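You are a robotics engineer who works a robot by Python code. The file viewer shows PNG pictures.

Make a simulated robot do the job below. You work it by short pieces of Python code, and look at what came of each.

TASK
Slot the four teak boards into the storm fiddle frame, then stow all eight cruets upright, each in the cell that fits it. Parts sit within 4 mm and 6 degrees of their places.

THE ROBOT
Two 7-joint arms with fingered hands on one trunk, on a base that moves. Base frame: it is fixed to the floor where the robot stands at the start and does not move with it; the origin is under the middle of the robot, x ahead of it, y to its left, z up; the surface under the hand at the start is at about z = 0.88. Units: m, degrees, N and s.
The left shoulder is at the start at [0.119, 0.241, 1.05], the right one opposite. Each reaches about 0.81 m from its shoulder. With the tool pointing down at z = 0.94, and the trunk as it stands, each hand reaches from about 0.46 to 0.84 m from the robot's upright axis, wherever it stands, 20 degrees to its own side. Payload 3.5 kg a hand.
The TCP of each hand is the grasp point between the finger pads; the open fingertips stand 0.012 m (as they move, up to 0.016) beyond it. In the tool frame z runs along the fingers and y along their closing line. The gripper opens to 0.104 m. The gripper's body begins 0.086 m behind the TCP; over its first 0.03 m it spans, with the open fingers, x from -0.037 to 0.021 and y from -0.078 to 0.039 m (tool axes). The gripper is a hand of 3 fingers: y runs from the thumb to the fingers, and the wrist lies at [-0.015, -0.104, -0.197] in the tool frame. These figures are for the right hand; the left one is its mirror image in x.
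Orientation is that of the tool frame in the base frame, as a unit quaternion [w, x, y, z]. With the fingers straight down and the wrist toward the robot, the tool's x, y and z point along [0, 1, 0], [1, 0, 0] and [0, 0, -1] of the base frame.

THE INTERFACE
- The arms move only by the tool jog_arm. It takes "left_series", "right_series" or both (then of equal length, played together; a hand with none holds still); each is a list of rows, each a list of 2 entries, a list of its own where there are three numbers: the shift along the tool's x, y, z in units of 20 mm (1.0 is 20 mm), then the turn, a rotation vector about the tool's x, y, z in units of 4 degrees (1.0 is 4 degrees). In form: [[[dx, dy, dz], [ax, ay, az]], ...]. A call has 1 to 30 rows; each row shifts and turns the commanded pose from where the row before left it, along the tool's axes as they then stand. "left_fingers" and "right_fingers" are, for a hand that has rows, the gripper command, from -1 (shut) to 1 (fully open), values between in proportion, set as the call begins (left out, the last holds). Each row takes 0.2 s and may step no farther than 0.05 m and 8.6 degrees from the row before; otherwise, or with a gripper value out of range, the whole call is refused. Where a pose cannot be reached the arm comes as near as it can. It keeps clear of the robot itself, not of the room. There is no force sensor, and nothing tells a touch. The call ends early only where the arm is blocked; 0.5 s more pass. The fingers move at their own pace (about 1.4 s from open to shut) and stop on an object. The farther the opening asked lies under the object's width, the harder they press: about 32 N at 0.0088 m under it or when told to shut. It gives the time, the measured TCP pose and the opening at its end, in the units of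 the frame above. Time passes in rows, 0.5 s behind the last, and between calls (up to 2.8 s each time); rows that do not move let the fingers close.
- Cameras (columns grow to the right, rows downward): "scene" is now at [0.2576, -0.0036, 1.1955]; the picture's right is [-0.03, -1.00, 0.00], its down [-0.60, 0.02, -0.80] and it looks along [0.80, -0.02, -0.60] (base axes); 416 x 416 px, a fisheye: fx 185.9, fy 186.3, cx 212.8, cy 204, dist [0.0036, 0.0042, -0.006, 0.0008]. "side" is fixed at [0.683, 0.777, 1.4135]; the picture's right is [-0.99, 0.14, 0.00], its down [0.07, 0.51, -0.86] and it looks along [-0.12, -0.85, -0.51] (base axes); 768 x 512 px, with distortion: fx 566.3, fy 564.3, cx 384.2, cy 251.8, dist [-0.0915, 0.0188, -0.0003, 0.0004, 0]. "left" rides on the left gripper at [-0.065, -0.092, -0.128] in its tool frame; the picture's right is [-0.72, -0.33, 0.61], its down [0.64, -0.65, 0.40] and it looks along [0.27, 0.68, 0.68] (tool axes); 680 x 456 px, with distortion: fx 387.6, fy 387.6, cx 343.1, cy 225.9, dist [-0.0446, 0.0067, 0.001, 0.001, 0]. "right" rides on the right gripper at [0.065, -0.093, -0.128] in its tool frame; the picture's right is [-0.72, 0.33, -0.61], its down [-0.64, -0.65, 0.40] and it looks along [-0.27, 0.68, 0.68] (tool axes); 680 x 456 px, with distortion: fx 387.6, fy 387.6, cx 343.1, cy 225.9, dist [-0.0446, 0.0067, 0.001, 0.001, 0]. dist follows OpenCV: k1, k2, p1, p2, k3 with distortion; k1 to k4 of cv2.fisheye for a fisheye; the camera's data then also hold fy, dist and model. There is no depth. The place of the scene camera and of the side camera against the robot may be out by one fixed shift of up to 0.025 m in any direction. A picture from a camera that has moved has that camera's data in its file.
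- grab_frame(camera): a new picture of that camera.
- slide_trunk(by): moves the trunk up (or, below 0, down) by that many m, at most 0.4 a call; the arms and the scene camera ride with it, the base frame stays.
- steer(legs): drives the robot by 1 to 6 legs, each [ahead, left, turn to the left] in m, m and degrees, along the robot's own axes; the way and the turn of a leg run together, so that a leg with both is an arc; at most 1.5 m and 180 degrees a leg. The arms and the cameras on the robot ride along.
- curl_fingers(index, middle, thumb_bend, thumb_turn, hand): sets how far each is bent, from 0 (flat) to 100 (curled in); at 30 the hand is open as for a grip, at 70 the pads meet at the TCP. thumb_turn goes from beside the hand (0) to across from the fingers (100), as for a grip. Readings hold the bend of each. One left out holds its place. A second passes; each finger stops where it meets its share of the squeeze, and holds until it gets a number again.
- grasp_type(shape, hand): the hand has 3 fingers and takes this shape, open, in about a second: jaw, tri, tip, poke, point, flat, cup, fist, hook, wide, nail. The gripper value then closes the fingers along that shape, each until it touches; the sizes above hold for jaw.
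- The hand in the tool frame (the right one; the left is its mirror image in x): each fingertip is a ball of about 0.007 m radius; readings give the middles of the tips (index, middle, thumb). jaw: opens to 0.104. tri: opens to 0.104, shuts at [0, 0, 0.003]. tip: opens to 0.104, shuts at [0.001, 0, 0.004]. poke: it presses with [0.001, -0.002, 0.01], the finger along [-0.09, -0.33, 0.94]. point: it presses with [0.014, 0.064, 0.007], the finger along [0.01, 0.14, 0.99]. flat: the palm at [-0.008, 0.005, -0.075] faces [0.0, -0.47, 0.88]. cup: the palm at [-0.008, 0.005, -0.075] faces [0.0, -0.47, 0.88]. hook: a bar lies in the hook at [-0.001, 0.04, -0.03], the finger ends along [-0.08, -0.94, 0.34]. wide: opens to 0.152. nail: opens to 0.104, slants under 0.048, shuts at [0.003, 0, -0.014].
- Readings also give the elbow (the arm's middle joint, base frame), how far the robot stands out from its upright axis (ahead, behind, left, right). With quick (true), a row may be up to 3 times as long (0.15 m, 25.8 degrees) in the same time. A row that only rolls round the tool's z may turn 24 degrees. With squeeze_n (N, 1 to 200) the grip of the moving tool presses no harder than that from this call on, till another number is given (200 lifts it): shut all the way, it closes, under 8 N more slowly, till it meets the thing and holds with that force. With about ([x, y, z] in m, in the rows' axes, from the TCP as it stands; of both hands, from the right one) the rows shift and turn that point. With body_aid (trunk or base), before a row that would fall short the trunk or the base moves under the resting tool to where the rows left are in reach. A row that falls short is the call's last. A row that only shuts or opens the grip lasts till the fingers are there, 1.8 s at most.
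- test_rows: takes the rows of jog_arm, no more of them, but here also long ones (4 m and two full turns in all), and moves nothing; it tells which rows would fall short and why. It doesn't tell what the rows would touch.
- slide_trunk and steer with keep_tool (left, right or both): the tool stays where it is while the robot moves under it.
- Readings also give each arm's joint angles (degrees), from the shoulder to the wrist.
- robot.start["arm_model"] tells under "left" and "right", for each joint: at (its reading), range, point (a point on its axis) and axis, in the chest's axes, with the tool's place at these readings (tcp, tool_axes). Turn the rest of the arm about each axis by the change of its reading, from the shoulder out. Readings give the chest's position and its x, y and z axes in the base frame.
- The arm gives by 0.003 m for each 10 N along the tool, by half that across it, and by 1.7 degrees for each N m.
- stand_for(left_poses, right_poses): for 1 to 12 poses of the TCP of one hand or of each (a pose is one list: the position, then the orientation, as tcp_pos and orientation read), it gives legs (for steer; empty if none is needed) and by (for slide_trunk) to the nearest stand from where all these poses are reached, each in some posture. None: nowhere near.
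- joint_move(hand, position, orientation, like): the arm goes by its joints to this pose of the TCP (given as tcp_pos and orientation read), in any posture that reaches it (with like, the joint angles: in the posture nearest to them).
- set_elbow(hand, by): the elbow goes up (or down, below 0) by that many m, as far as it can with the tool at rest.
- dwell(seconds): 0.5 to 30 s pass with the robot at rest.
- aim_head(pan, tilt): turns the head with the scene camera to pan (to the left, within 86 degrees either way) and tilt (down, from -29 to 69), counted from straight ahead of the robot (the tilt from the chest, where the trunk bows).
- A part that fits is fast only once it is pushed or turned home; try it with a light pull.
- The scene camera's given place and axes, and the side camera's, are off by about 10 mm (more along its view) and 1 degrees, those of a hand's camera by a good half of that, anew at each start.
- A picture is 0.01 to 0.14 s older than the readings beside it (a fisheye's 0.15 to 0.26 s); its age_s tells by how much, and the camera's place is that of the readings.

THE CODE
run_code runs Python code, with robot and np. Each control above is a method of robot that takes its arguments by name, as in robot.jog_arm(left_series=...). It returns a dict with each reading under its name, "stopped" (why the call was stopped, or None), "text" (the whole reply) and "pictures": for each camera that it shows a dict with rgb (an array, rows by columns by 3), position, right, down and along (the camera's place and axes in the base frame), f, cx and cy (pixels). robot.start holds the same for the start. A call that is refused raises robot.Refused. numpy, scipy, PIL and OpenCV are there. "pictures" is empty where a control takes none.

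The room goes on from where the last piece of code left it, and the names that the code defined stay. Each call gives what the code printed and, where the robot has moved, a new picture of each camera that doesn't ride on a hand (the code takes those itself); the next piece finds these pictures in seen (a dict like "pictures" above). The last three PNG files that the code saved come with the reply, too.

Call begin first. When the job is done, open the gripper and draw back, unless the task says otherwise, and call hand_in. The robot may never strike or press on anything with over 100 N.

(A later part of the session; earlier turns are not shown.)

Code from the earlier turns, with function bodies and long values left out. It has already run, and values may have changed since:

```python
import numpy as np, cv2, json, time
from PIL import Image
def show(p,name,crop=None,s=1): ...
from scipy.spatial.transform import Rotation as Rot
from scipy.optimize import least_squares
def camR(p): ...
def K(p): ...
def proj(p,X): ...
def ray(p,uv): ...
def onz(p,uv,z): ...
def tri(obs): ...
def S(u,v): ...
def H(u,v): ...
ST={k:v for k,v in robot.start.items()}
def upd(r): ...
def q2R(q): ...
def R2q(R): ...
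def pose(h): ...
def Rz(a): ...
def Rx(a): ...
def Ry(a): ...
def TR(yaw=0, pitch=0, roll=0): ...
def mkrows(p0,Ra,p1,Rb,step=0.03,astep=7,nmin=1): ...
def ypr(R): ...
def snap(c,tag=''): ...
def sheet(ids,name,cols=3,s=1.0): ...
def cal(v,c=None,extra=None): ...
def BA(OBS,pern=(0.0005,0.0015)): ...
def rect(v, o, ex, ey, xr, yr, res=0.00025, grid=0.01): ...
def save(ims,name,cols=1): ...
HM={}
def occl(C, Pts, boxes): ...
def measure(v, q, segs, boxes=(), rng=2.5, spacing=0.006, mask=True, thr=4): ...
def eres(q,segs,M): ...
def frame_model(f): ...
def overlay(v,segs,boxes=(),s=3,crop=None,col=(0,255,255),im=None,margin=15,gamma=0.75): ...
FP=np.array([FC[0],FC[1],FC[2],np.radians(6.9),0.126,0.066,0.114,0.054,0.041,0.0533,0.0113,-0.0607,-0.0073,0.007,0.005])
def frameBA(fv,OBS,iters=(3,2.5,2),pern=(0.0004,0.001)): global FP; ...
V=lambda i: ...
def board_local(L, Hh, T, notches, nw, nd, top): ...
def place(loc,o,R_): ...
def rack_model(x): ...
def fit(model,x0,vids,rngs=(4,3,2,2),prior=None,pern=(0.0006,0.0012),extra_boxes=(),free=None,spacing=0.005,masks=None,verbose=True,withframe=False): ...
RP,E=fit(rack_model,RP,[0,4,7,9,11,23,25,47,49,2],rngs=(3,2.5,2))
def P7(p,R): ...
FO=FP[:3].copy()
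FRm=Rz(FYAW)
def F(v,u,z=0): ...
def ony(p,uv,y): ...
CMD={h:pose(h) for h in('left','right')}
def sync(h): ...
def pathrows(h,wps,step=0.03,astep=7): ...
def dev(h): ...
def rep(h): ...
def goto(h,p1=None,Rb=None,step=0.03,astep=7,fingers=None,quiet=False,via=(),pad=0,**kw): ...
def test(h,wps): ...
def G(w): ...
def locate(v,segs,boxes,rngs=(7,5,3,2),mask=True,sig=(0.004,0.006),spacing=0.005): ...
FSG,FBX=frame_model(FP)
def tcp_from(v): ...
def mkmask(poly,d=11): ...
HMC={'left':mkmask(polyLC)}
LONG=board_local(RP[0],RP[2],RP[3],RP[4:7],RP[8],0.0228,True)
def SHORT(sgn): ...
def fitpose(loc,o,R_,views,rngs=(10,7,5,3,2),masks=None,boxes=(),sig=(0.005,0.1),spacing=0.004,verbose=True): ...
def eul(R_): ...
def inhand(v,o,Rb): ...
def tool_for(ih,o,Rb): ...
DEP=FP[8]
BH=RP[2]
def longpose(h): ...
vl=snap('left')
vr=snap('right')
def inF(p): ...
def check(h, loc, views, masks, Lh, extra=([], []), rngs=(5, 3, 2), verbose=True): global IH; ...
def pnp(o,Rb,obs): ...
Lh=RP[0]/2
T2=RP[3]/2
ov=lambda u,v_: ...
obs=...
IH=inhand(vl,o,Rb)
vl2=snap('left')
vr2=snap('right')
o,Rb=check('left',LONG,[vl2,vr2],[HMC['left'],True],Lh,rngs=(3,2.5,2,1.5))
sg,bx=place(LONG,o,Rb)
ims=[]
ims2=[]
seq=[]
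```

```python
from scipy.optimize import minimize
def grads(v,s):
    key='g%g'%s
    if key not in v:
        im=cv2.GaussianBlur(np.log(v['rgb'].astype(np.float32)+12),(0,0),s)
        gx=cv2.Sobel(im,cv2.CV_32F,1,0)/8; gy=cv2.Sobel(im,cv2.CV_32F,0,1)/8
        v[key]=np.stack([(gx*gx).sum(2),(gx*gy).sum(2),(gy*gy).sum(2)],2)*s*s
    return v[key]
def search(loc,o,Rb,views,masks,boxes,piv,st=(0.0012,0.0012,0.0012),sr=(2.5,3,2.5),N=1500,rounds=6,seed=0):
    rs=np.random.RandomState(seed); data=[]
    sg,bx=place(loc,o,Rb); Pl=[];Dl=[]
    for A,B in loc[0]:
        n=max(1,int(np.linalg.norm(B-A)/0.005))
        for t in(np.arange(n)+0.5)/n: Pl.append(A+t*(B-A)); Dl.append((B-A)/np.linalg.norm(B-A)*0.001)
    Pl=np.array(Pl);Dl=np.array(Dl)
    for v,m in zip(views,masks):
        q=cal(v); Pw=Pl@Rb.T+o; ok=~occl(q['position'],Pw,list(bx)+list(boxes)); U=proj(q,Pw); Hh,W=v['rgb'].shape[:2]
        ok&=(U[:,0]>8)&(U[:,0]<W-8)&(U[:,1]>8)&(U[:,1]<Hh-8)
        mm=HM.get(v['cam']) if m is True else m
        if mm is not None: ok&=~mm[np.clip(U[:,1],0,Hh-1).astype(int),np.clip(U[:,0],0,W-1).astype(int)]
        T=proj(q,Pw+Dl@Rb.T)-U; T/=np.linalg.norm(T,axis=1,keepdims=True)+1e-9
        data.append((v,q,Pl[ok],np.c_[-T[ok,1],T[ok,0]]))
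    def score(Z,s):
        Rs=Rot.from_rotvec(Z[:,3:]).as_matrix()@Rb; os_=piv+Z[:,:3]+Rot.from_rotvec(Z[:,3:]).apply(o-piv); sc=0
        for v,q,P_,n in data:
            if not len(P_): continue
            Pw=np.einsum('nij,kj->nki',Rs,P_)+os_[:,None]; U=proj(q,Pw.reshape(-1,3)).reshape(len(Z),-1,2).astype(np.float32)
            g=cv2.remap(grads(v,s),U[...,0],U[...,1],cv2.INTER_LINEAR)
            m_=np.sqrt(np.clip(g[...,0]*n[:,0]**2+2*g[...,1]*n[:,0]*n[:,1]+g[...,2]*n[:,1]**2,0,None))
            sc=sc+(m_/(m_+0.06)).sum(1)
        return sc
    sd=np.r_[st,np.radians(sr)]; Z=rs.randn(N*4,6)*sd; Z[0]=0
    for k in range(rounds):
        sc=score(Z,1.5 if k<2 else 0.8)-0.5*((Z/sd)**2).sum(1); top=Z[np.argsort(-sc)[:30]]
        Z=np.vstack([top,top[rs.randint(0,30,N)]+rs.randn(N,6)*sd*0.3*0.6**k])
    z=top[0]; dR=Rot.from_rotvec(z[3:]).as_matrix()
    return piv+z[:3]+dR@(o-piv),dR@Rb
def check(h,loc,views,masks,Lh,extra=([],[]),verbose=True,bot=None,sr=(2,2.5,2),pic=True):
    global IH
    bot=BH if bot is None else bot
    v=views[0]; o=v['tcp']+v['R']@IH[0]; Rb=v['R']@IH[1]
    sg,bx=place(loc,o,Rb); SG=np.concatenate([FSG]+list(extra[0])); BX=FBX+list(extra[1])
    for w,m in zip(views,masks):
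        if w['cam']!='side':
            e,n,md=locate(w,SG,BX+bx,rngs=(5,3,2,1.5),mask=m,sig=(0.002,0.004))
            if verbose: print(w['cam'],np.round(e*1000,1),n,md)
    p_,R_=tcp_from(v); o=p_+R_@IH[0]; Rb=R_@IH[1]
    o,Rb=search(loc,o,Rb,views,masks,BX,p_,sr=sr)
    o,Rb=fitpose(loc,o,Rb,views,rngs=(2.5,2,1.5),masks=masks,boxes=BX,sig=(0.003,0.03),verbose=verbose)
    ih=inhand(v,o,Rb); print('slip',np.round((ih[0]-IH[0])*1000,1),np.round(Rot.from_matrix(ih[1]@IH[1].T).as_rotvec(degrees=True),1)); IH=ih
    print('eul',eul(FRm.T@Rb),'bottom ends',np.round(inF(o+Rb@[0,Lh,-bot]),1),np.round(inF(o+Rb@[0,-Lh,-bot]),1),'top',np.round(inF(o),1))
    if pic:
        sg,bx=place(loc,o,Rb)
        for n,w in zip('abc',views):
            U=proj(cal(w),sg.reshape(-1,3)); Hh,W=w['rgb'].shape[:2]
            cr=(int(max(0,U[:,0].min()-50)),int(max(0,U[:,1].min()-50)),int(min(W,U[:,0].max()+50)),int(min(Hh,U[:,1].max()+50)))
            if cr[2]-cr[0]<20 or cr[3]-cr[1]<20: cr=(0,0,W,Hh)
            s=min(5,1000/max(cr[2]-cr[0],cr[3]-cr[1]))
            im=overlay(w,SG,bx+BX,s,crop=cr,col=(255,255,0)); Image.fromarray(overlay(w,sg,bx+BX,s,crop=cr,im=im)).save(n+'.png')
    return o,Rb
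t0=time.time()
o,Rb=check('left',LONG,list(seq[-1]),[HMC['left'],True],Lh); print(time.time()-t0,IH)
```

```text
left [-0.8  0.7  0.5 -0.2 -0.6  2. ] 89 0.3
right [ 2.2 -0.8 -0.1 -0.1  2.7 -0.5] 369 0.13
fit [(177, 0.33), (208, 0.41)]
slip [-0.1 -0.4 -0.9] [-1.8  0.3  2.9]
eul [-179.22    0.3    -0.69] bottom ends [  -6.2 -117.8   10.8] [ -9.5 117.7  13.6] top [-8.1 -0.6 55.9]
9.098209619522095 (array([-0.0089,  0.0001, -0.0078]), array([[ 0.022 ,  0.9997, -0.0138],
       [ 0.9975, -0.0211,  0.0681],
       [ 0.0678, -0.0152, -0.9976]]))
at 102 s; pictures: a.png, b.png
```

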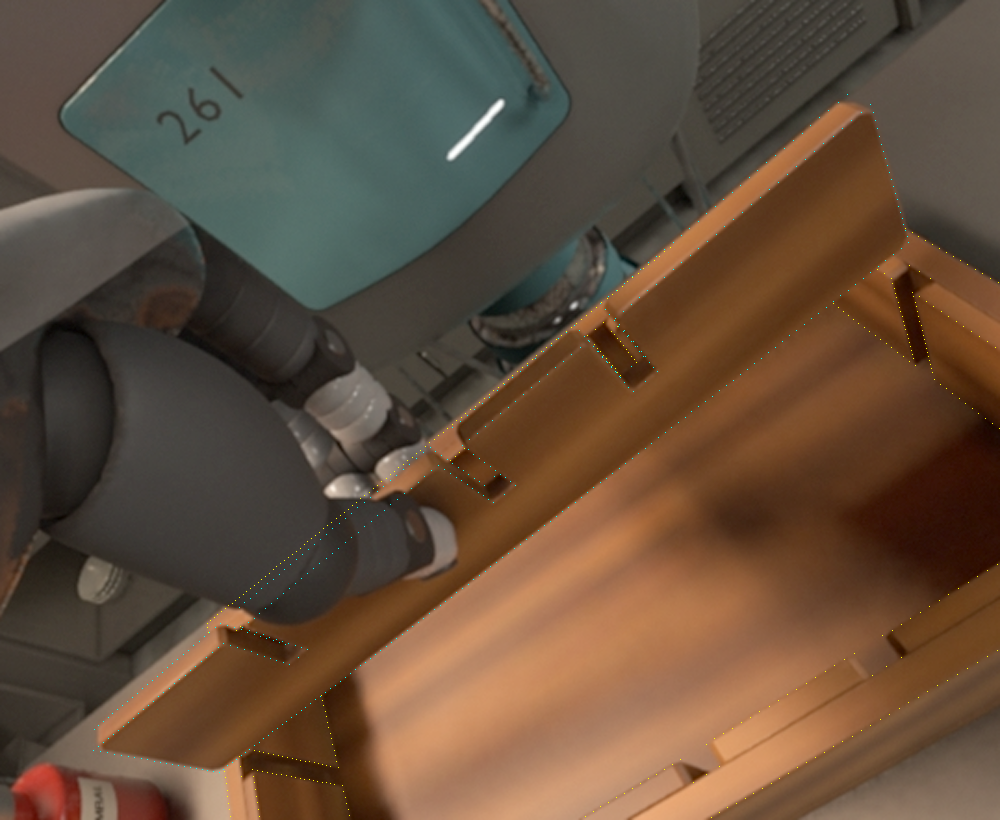

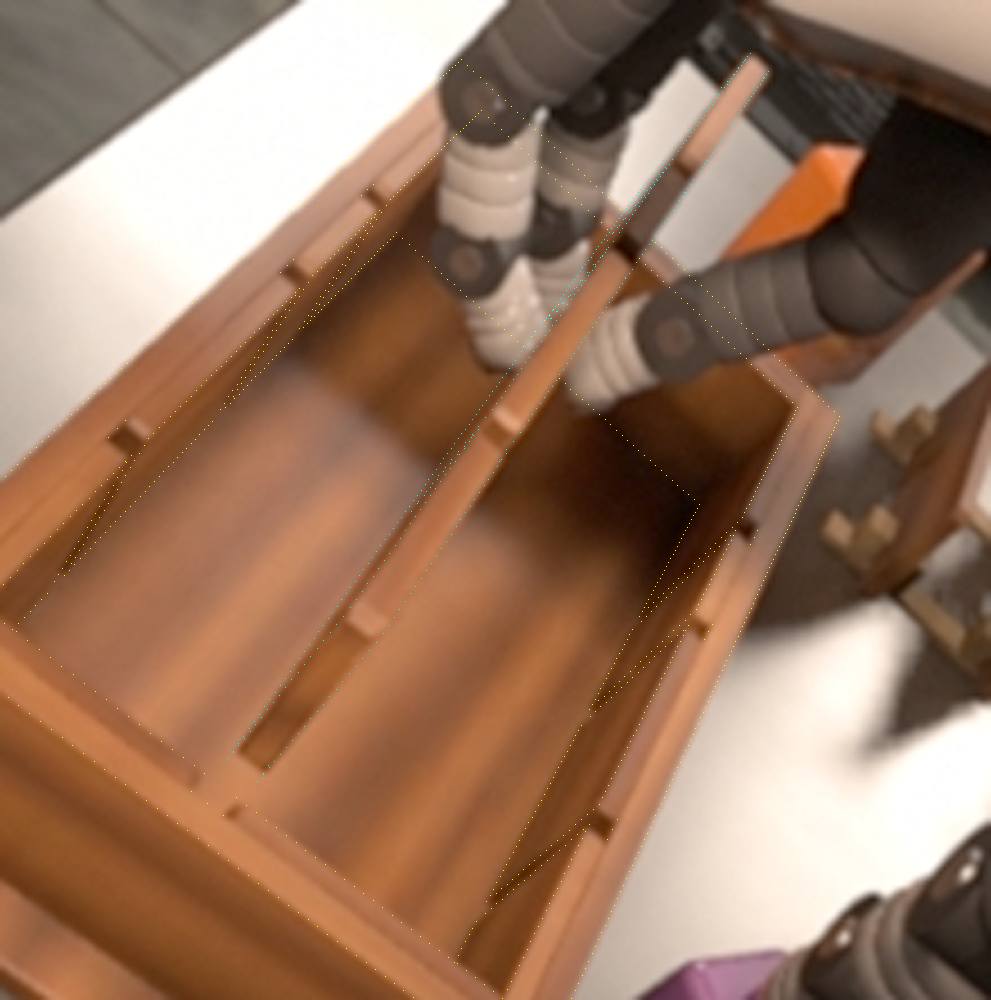

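```python
RP[3]=0.0052; LONG=board_local(RP[0],RP[2],RP[3],RP[4:7],RP[8],0.0228,True)
def correct(h,o,Rb,ot,Rt_,**kw):
    dR=Rt_@Rb.T; p,R_=CMD[h]
    return goto(h,ot+dR@(p-o),dR@R_,**kw)
correct('left',o,Rb,*longpose(0.004),step=0.003,astep=0.5,pad=4)
o,Rb=check('left',LONG,[snap('left'),snap('right')],[HMC['left'],True],Lh)
```

```text
left [ 0.5472 -0.0036  0.9696] ypr [-174.5    3.6   -0.4] dev [-1.  -2.  -2.4] [-0.  -0.3 -0.4] w 0.0011 J [101, 4, -85, 71, 128, -105, -100]
left [-1.2  1.6 -0.6  0.7 -2.7  0.4] 138 0.33
right [ 2.4 -0.9  0.  -0.   2.7  0.2] 374 0.14
fit [(173, 0.34), (211, 0.59)]
slip [ 0.9  0.6 -2.2] [ 0.2  0.1 -0.2]
eul [-179.97    0.62    0.48] bottom ends [  -6.8 -118.1    4.3] [ -6.9 117.5   2.3] top [-7.3  0.1 47. ]
at 104 s; pictures: scene, side, a.png, b.png
```

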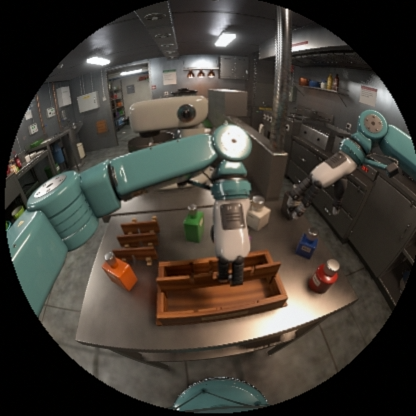

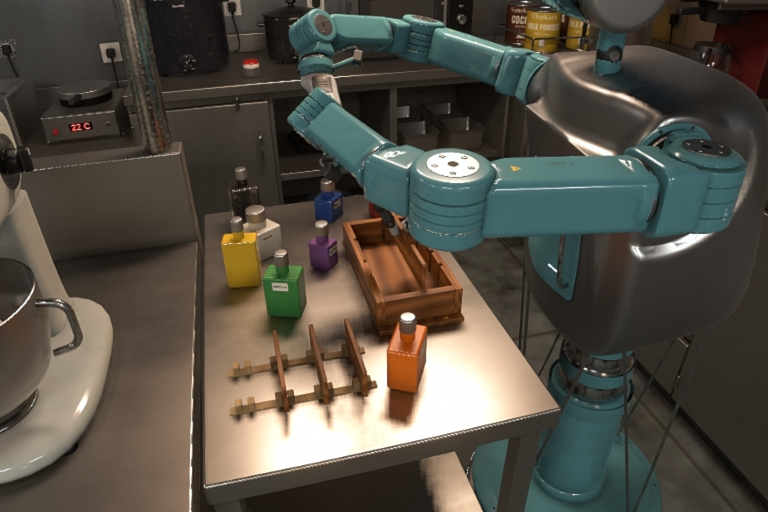

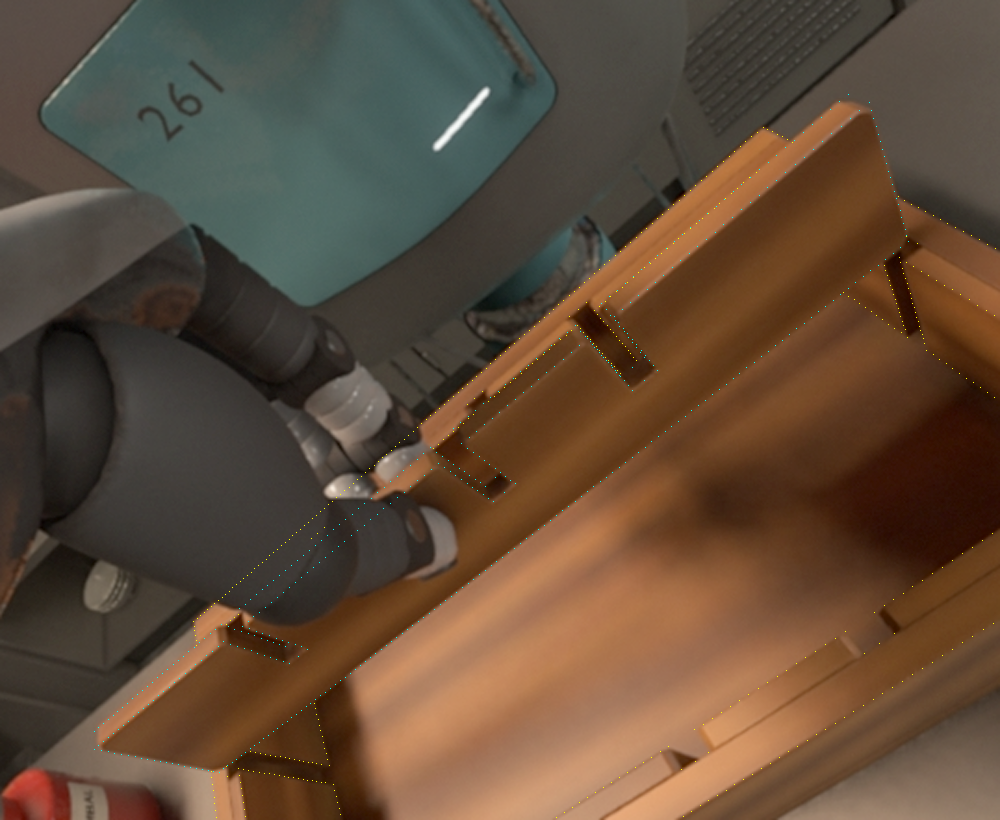

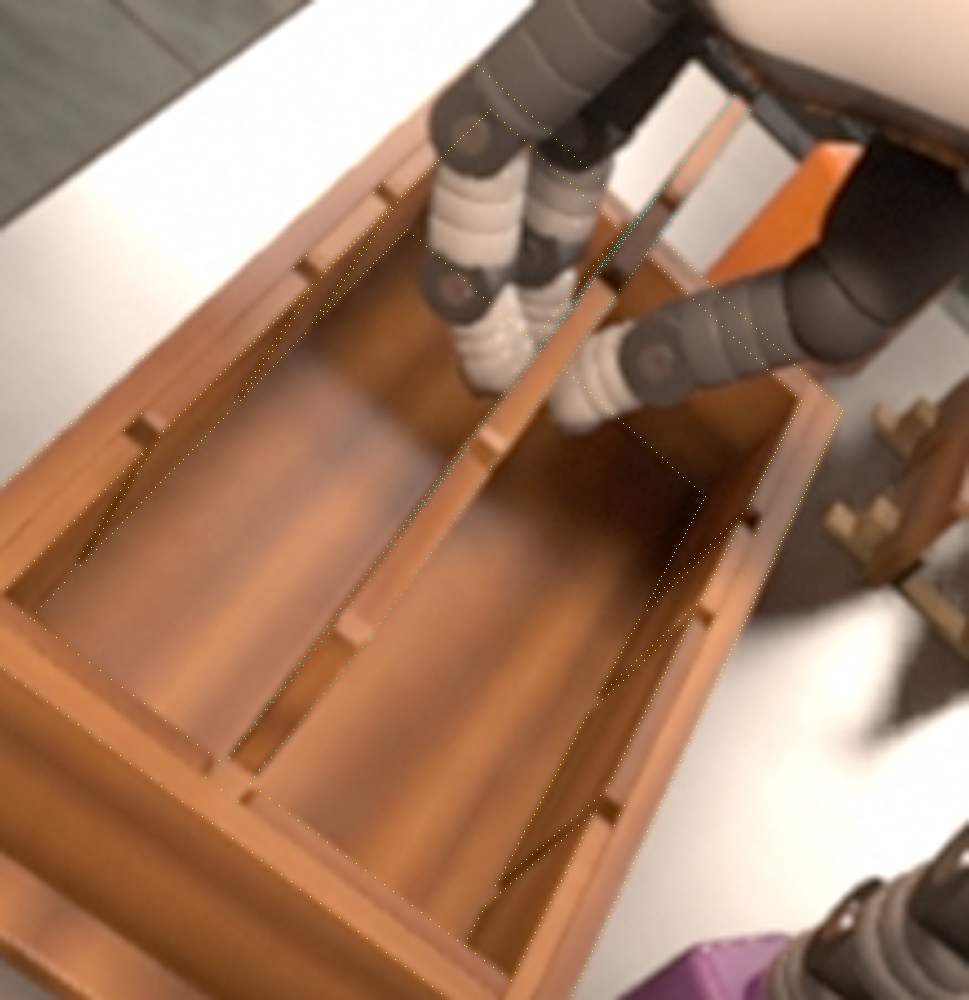

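```python
goto('left',CMD['left'][0]+[0,0,-0.009],step=0.001,pad=2)
vl,vr=snap('left'),snap('right')
o,Rb=check('left',LONG,[vl,vr],[HMC['left'],True],Lh,sr=(1,1.5,1))
```

```text
left [ 0.5473 -0.0032  0.9616] ypr [-174.5    3.8   -0.1] dev [-0.9 -1.6 -1.4] [-0.3 -0.2 -0.4] w 0.0012 J [100, 4, -85, 71, 127, -105, -101]
left [-0.5  0.9  0.4  1.3 -1.7  0.2] 152 0.3
right [ 2.1 -0.9 -0.1  0.1  2.  -0.4] 367 0.13
fit [(157, 0.33), (197, 0.48)]
slip [-1.2 -0.2  1.6] [-0.3  0.6 -0.1]
eul [-179.83    0.09    1.38] bottom ends [  -6.1 -117.7   -2.5] [ -6.8 117.8  -8.2] top [-6.5  1.1 38.3]
at 107 s; pictures: scene, side, a.png, b.png
```

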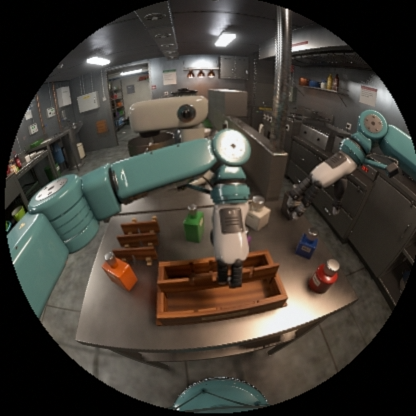

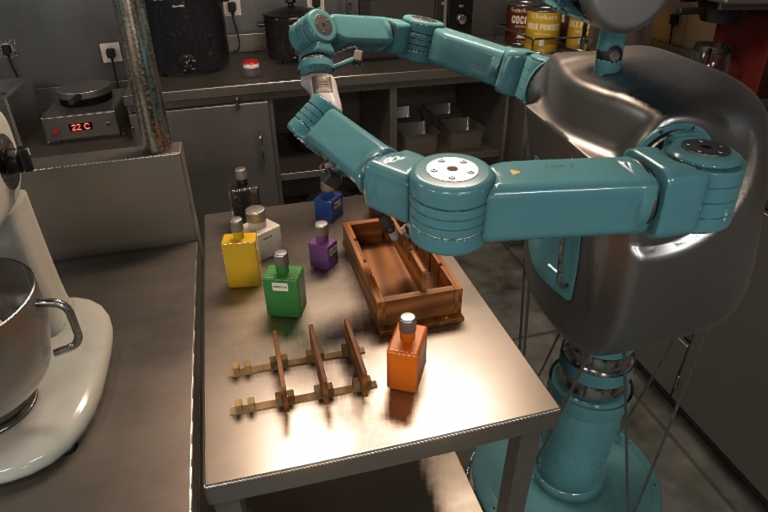

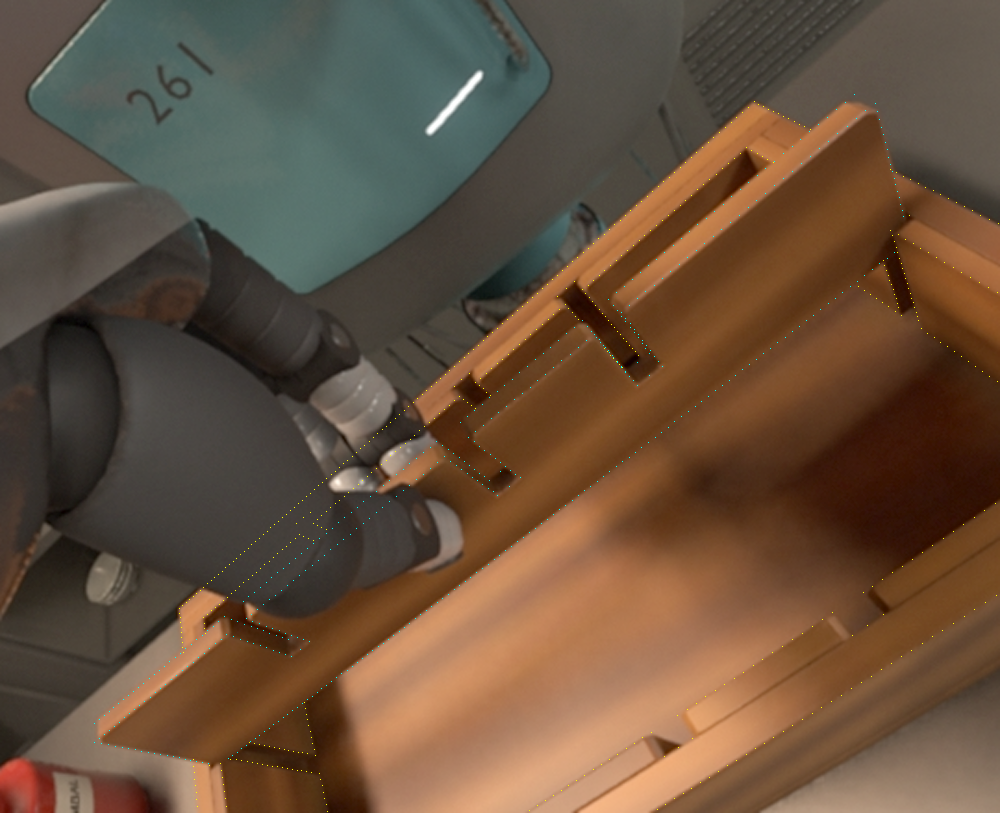

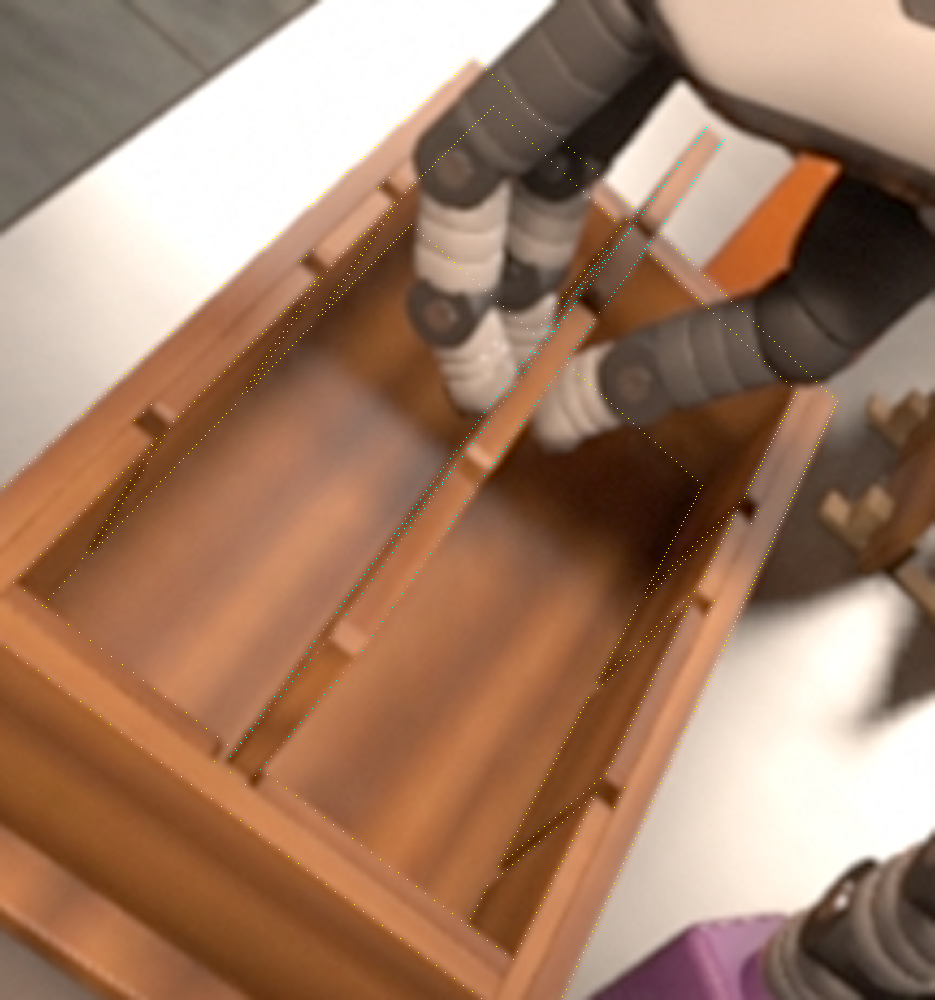

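```python
goto('left',CMD['left'][0]+FRm@np.array([-0.0008,0.0002,0]),pad=1)
goto('left',CMD['left'][0]+[0,0,-0.005],step=0.001,pad=2)
vl,vr=snap('left'),snap('right')
o,Rb=check('left',LONG,[vl,vr],[HMC['left'],True],Lh,sr=(1,1.5,1.5))
show(vr,'c',(200,120,300,210),8)
```

```text
left [ 0.5474 -0.0032  0.9616] ypr [-174.5    3.8   -0.1] dev [-0.  -1.7 -1.4] [-0.3 -0.2 -0.4] w 0.0012 J [100, 5, -85, 71, 127, -105, -101]
left [ 0.5468 -0.002   0.9565] ypr [-174.5    3.9   -0.3] dev [-0.6 -0.5 -1.5] [-0.1 -0.1 -0.4] w 0.0012 J [99, 5, -85, 71, 127, -105, -101]
left [-0.5  0.8  0.  -0.5 -2.4  0.8] 151 0.29
right [ 1.8 -0.9 -0.2  0.5  1.1 -0.3] 357 0.12
fit [(162, 0.34), (199, 0.45)]
slip [ 0.9 -0.  -0.8] [ 0.  -0.7  0.1]
eul [-179.95    0.09    0.56] bottom ends [  -6.6 -117.2   -8.9] [ -6.8 118.3 -11.2] top [-6.7  1.  33.7]
at 109 s; pictures: scene, side, a.png, b.png, c.png
```

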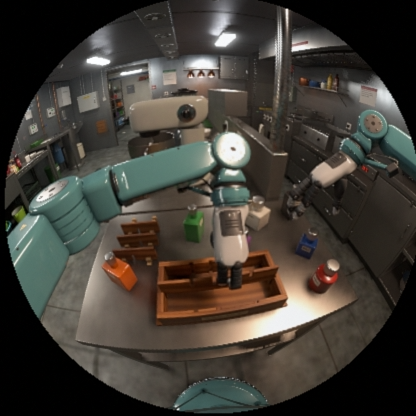

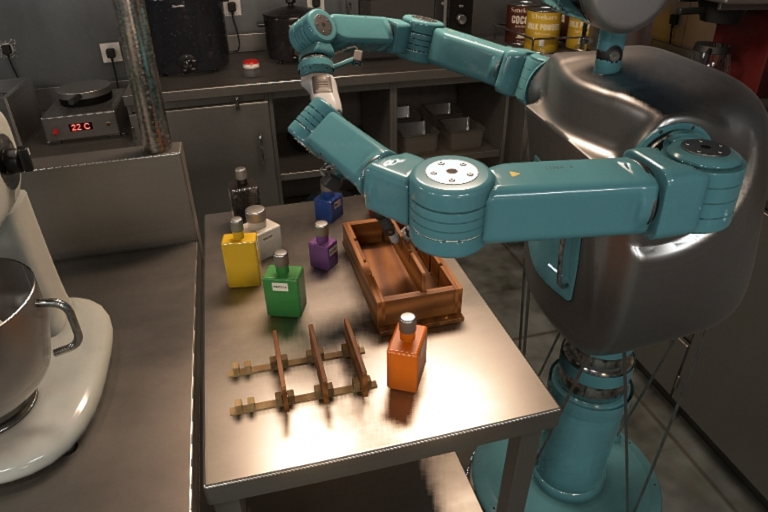

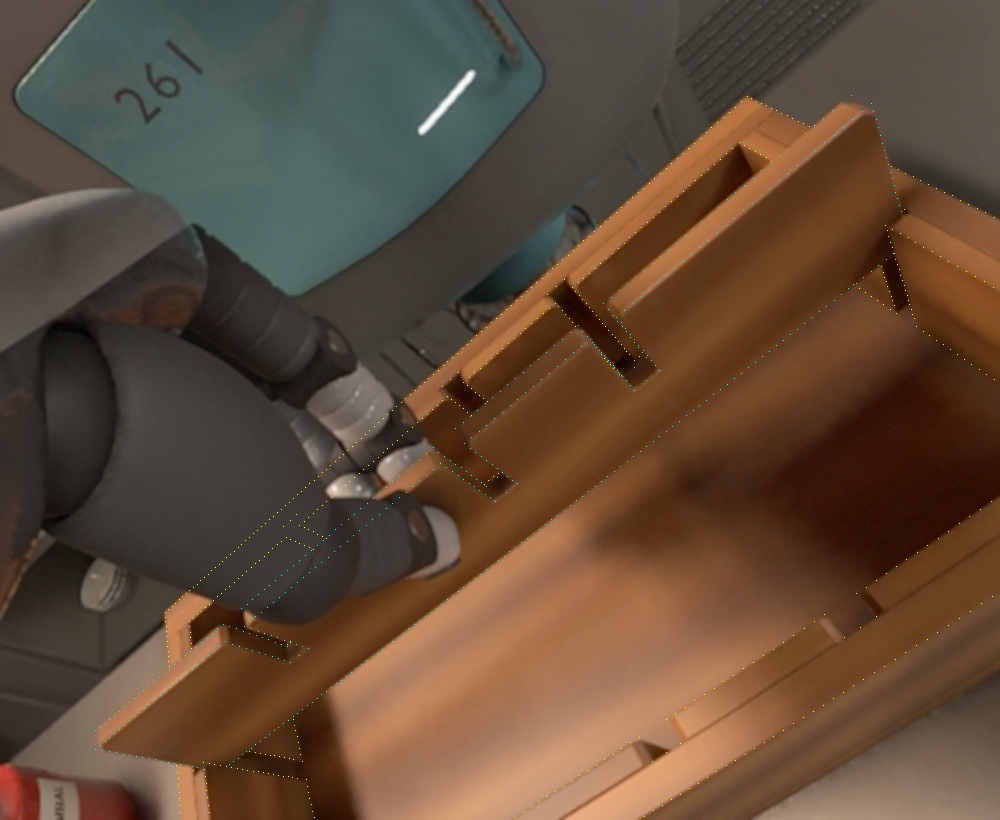

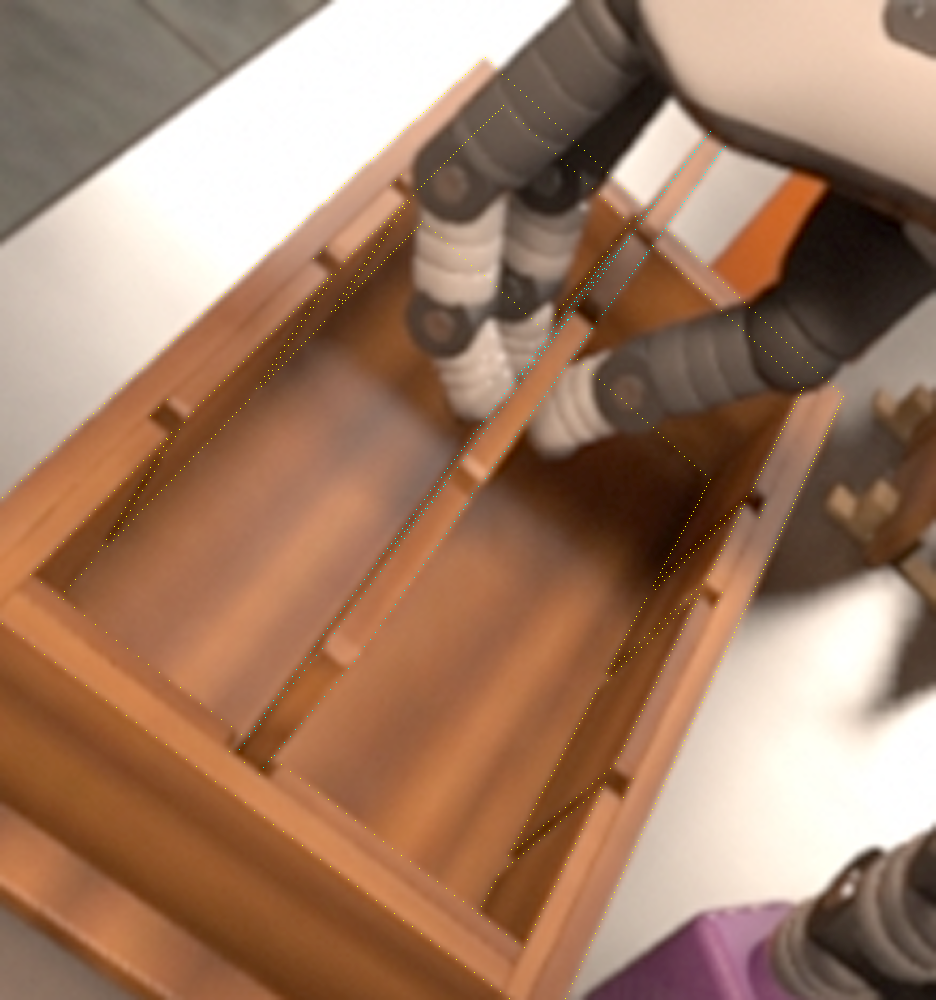

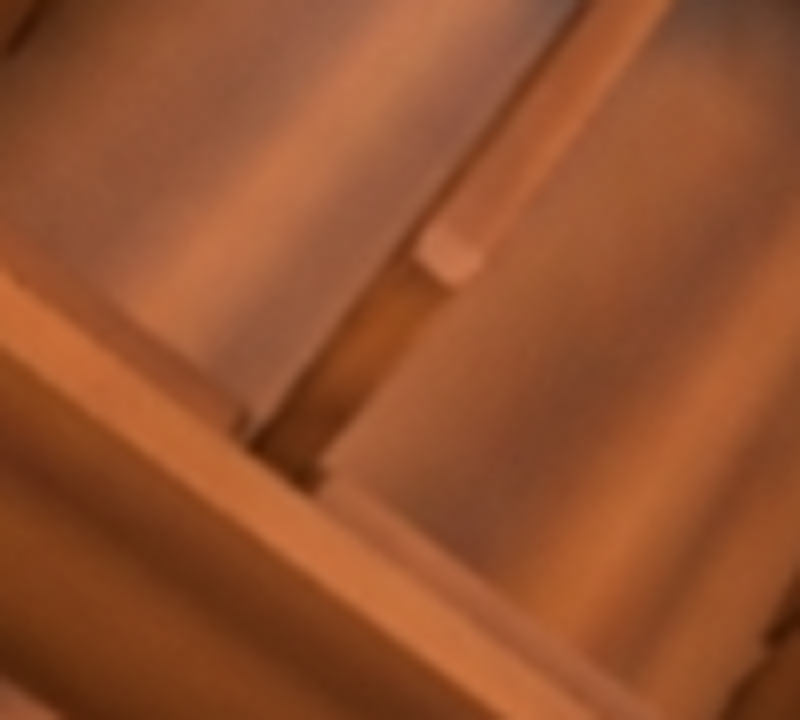

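```python
goto('left',CMD['left'][0]+FRm@np.array([-0.0003,-0.0007,-0.016]),step=0.002,pad=1); print(ST['left_elbow'])
o,Rb=check('left',LONG,[snap('left'),snap('right')],[HMC['left'],True],Lh,sr=(1,1.5,1.5),pic=False)
if abs(inF(o)[2]-17.7)<3:
    goto('left',CMD['left'][0]+FRm@np.array([0,0,-0.0175]),step=0.002,pad=2); print(ST['left_elbow'])
    o,Rb=check('left',LONG,[snap('left'),snap('right')],[HMC['left'],True],Lh,sr=(1,1.5,1.5))
```

```text
left [ 0.5476 -0.004   0.9402] ypr [-174.5    3.9   -0.3] dev [ 0.4 -1.8 -1.8] [-0.1 -0.1 -0.4] w 0.0011 J [97, 4, -86, 71, 125, -104, -102]
[0.5282, 0.2337, 1.1182]
left [-0.2  0.9  0.5 -0.4 -2.4  1.7] 148 0.25
right [ 1.8 -0.9 -0.2  0.4  0.9 -0.4] 342 0.12
fit [(159, 0.32), (176, 0.41)]
slip [-0.3  0.5  0. ] [-0.3 -0.3  0.1]
eul [-180.     -0.17    0.29] bottom ends [  -6.5 -118.8  -25.3] [ -6.5 116.8 -26.5] top [-6.4 -0.8 17.8]
left [ 0.5467 -0.0032  0.9225] ypr [-174.5    3.9   -0.3] dev [-0.5 -1.  -2. ] [-0.1 -0.1 -0.4] w 0.0012 J [96, 5, -86, 71, 124, -103, -103]
[0.5293, 0.2356, 1.1132]
left [-0.9  1.4 -0.1  1.5 -3.6  2.3] 177 0.25
right [ 1.9 -1.2 -0.7  2.4  1.3 -0.3] 355 0.14
fit [(124, 0.21), (174, 0.42)]
slip [ 1.2 -0.9 -1.4] [ 0.2 -0.2 -0.1]
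eul [-179.92    0.09   -0.02] bottom ends [  -6.4 -118.1  -43.1] [ -6.7 117.4 -43. ] top [-6.6 -0.3  0.6]
at 113 s; pictures: scene, side, a.png, b.png
```

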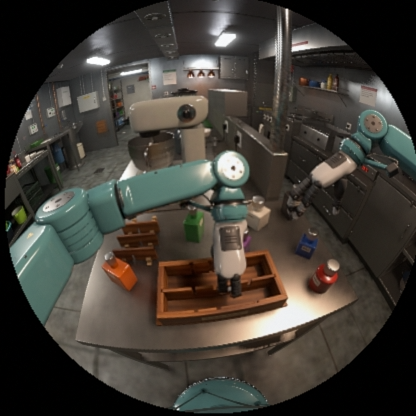

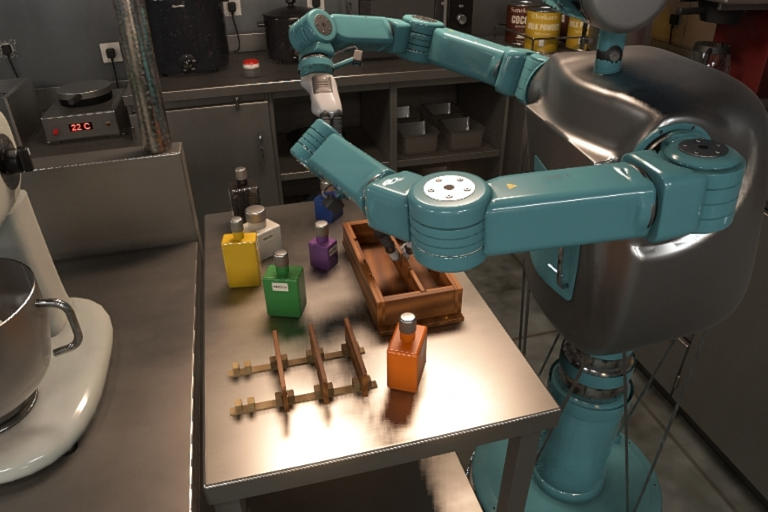

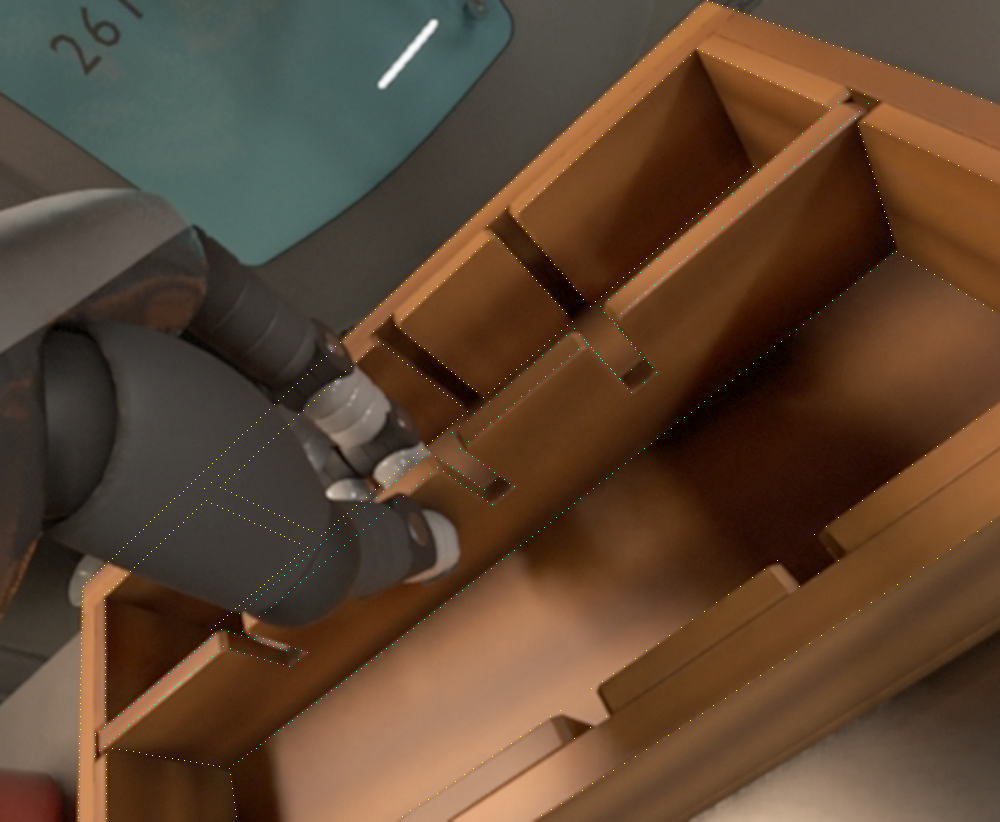

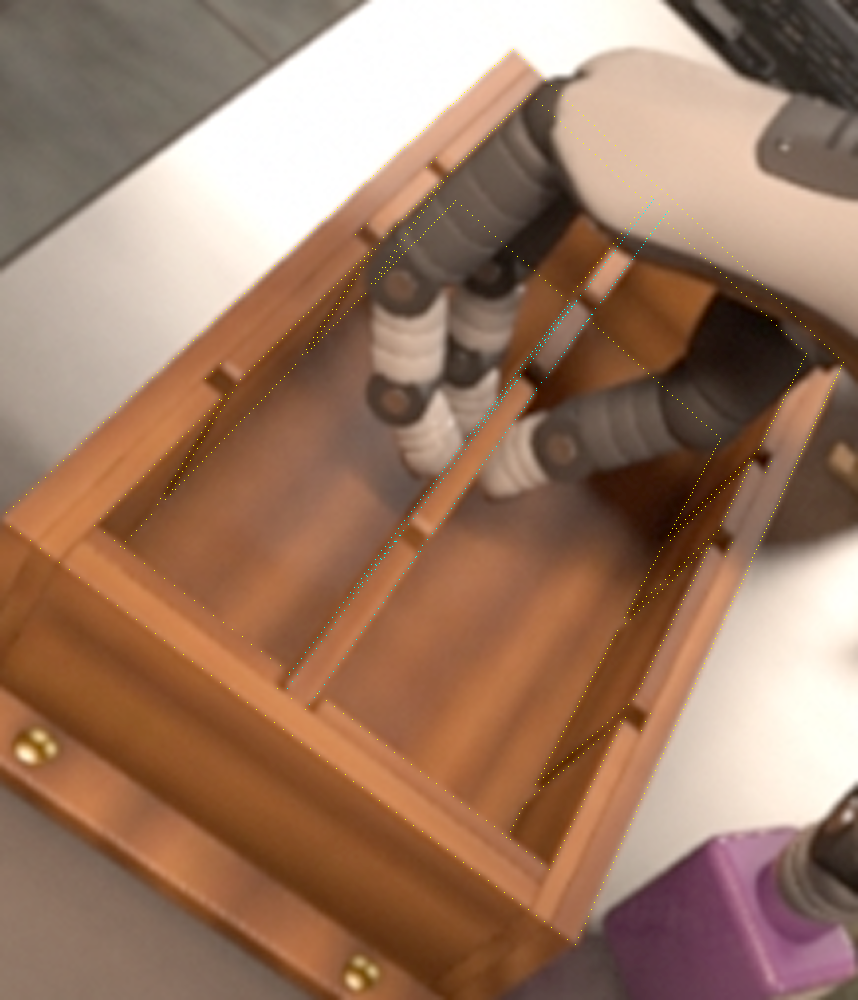

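```python
goto('left',CMD['left'][0]+FRm@np.array([-0.0002,0.0003,-0.0012]),step=0.001,pad=1)
goto('left',fingers=G(0.015),pad=3); print(ST['left_fingertips'])
goto('left',CMD['left'][0]+[0,0,0.03],step=0.005)
goto('left',CMD['left'][0]+[0,0,0.04],step=0.02,pad=1)
vl,vr=snap('left'),snap('right')
polyLH=[(0,148),(100,135),(170,115),(215,115),(245,133),(270,155),(315,185),(330,215),(352,230),(368,260),(360,290),(385,310),(388,335),(330,360),(295,370),(260,360),(200,330),(155,305),(150,340),(60,420),(0,456)]
HMH={'left':mkmask(polyLH)}
oL,RL=longpose(-DEP); sg,bx=place(LONG,oL,RL)
for w,m in((vl,HMH['left']),(vr,True)): print(locate(w,FSG,FBX+bx,mask=m,rngs=(5,3,2,1.5),sig=(0.002,0.004)))
oL,RL=fitpose(LONG,oL,RL,[vl,vr],rngs=(3,2,1.5),masks=[HMH['left'],True],boxes=FBX); print(inF(oL),eul(FRm.T@RL))
show(vl,'a',None,1.5); show(vr,'b',(100,0,420,300),3)
```

```text
left [ 0.5466 -0.0033  0.9221] ypr [-174.3    3.7   -0.3] dev [-0.4 -1.4 -1.2] [-0.1 -0.3 -0.2] w 0.0016 J [96, 5, -86, 71, 124, -103, -103]
left [ 0.5461 -0.0024  0.9222] ypr [-174.5    3.7   -0.3] dev [-0.9 -0.5 -1.1] [-0.1 -0.3 -0.4] w 0.0148 J [96, 5, -86, 72, 123, -103, -103]
[[-0.0059, 0.014, 0.0035], [0.0105, 0.0143, 0.0044], [0.0, -0.0151, 0.0031]]
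left [ 0.5473 -0.0028  0.9511] ypr [-174.3    3.7   -0.3] dev [ 0.3 -0.9 -2.2] [-0.1 -0.3 -0.2] w 0.0148 J [100, 5, -86, 72, 127, -104, -100]
left [ 0.5465 -0.0027  0.9908] ypr [-174.5    3.7   -0.3] dev [-0.5 -0.8 -2.5] [-0.1 -0.3 -0.4] w 0.0148 J [103, 4, -82, 71, 130, -108, -98]
(array([-0.0008, -0.0002, -0.0008,  0.0005, -0.0019,  0.0012]), 182, 0.28)
(array([ 0.0018, -0.0005,  0.0002,  0.0003,  0.0007, -0.0014]), 385, 0.14)
fit [(163, 0.3), (193, 0.37)]
[-6.9807 -0.4016  0.0249] [180.     0.03   0.19]
at 119 s; pictures: scene, side, a.png, b.png
```

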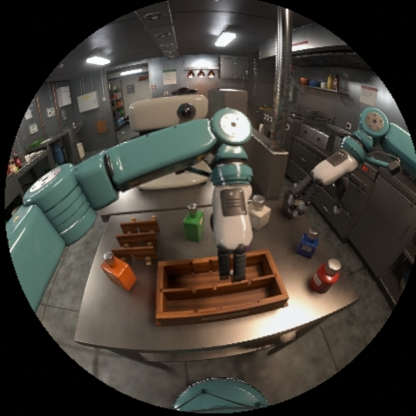

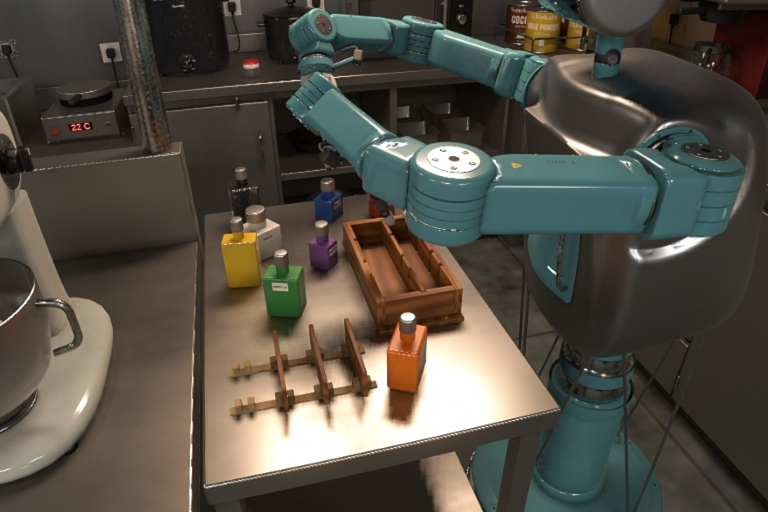

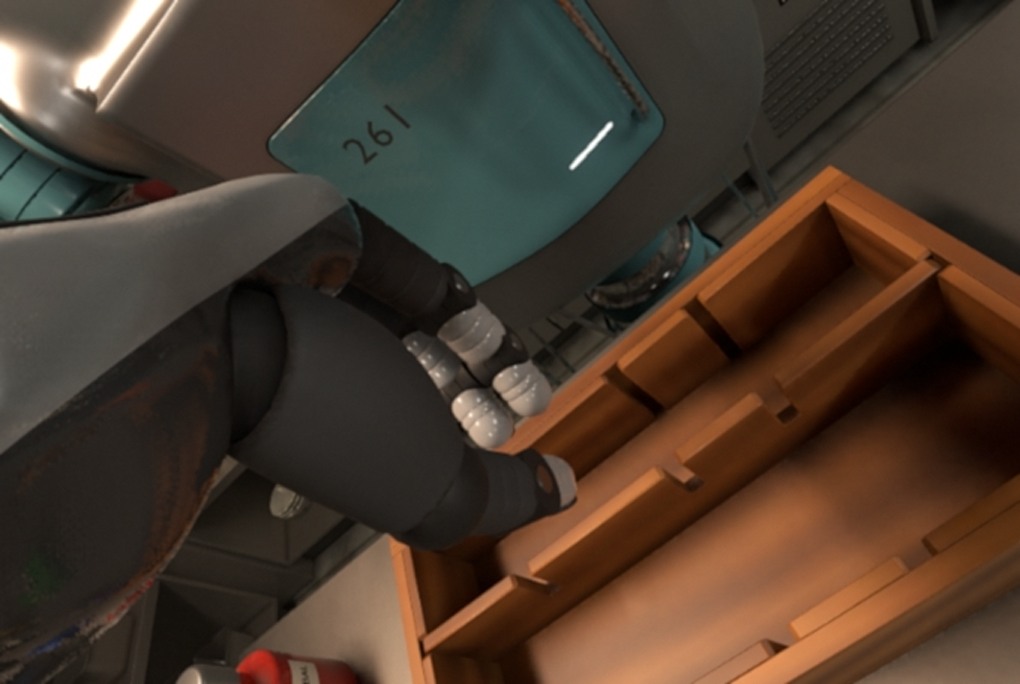

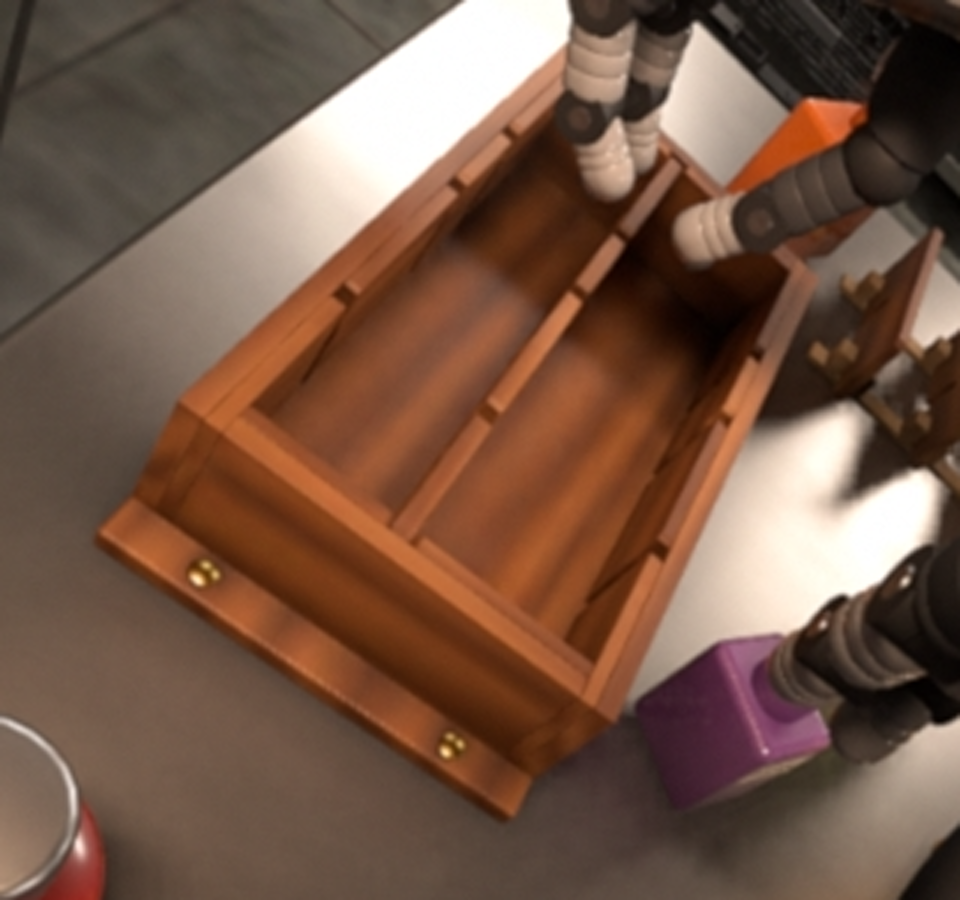

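```python
PL=[place(LONG,oL,RL)]
goto('right',[0.62,-0.38,1.10],TR(40))
goto('left',CMD['left'][0]+[0,0,0.04],step=0.02)
goto('left',[0.70,0.23,1.05],TR(7),via=[([0.62,0.12,1.05],TR(-83))])
print(ST['left_elbow'])
for u,yaw in((FP[10],97),(FP[9],97),(FP[11],-83)):
    p=F(0.025,u,-0.008)
    print(u,yaw,test('left',[(p+[0,0,0.13],TR(yaw,3.5)),(p,TR(yaw,3.5))])[:400])
```

```text
right [ 0.6218 -0.3795  1.1008] ypr [40.2 -0.   0.4] dev [1.8 0.5 0.8] [0.2 0.3 0.2] w 0.1038 J [127, 78, -89, 98, 111, -80, -16]
left [ 0.546  -0.0043  1.0321] ypr [-174.3    3.7   -0.3] dev [-1.  -2.4 -1.2] [-0.1 -0.3 -0.2] w 0.0148 J [107, 4, -80, 69, 133, -111, -96]
left [0.6991 0.228  1.0487] ypr [7.1 0.2 0.2] dev [-0.9 -2.  -1.3] [ 0.2 -0.2  0.1] w 0.0149 J [130, 49, -105, 109, 76, -76, 68]
[0.4222, 0.4493, 1.2292]
0.010838333024419541 97 every row is in reach
left fingertips at the last pose, as now bent (base frame): [[0.58, 0.034, 0.919], [0.563, 0.033, 0.919], [0.578, 0.005, 0.919]]
0.052791805724109304 97 every row is in reach
left fingertips at the last pose, as now bent (base frame): [[0.575, 0.076, 0.919], [0.558, 0.075, 0.919], [0.573, 0.046, 0.919]]
-0.06111821667734976 -83 every row is in reach
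left fingertips at the last pose, as now bent (base frame): [[0.58, -0.067, 0.919], [0.597, -0.066, 0.919], [0.583, -0.038, 0.918]]
at 128 s; pictures: scene, side
```

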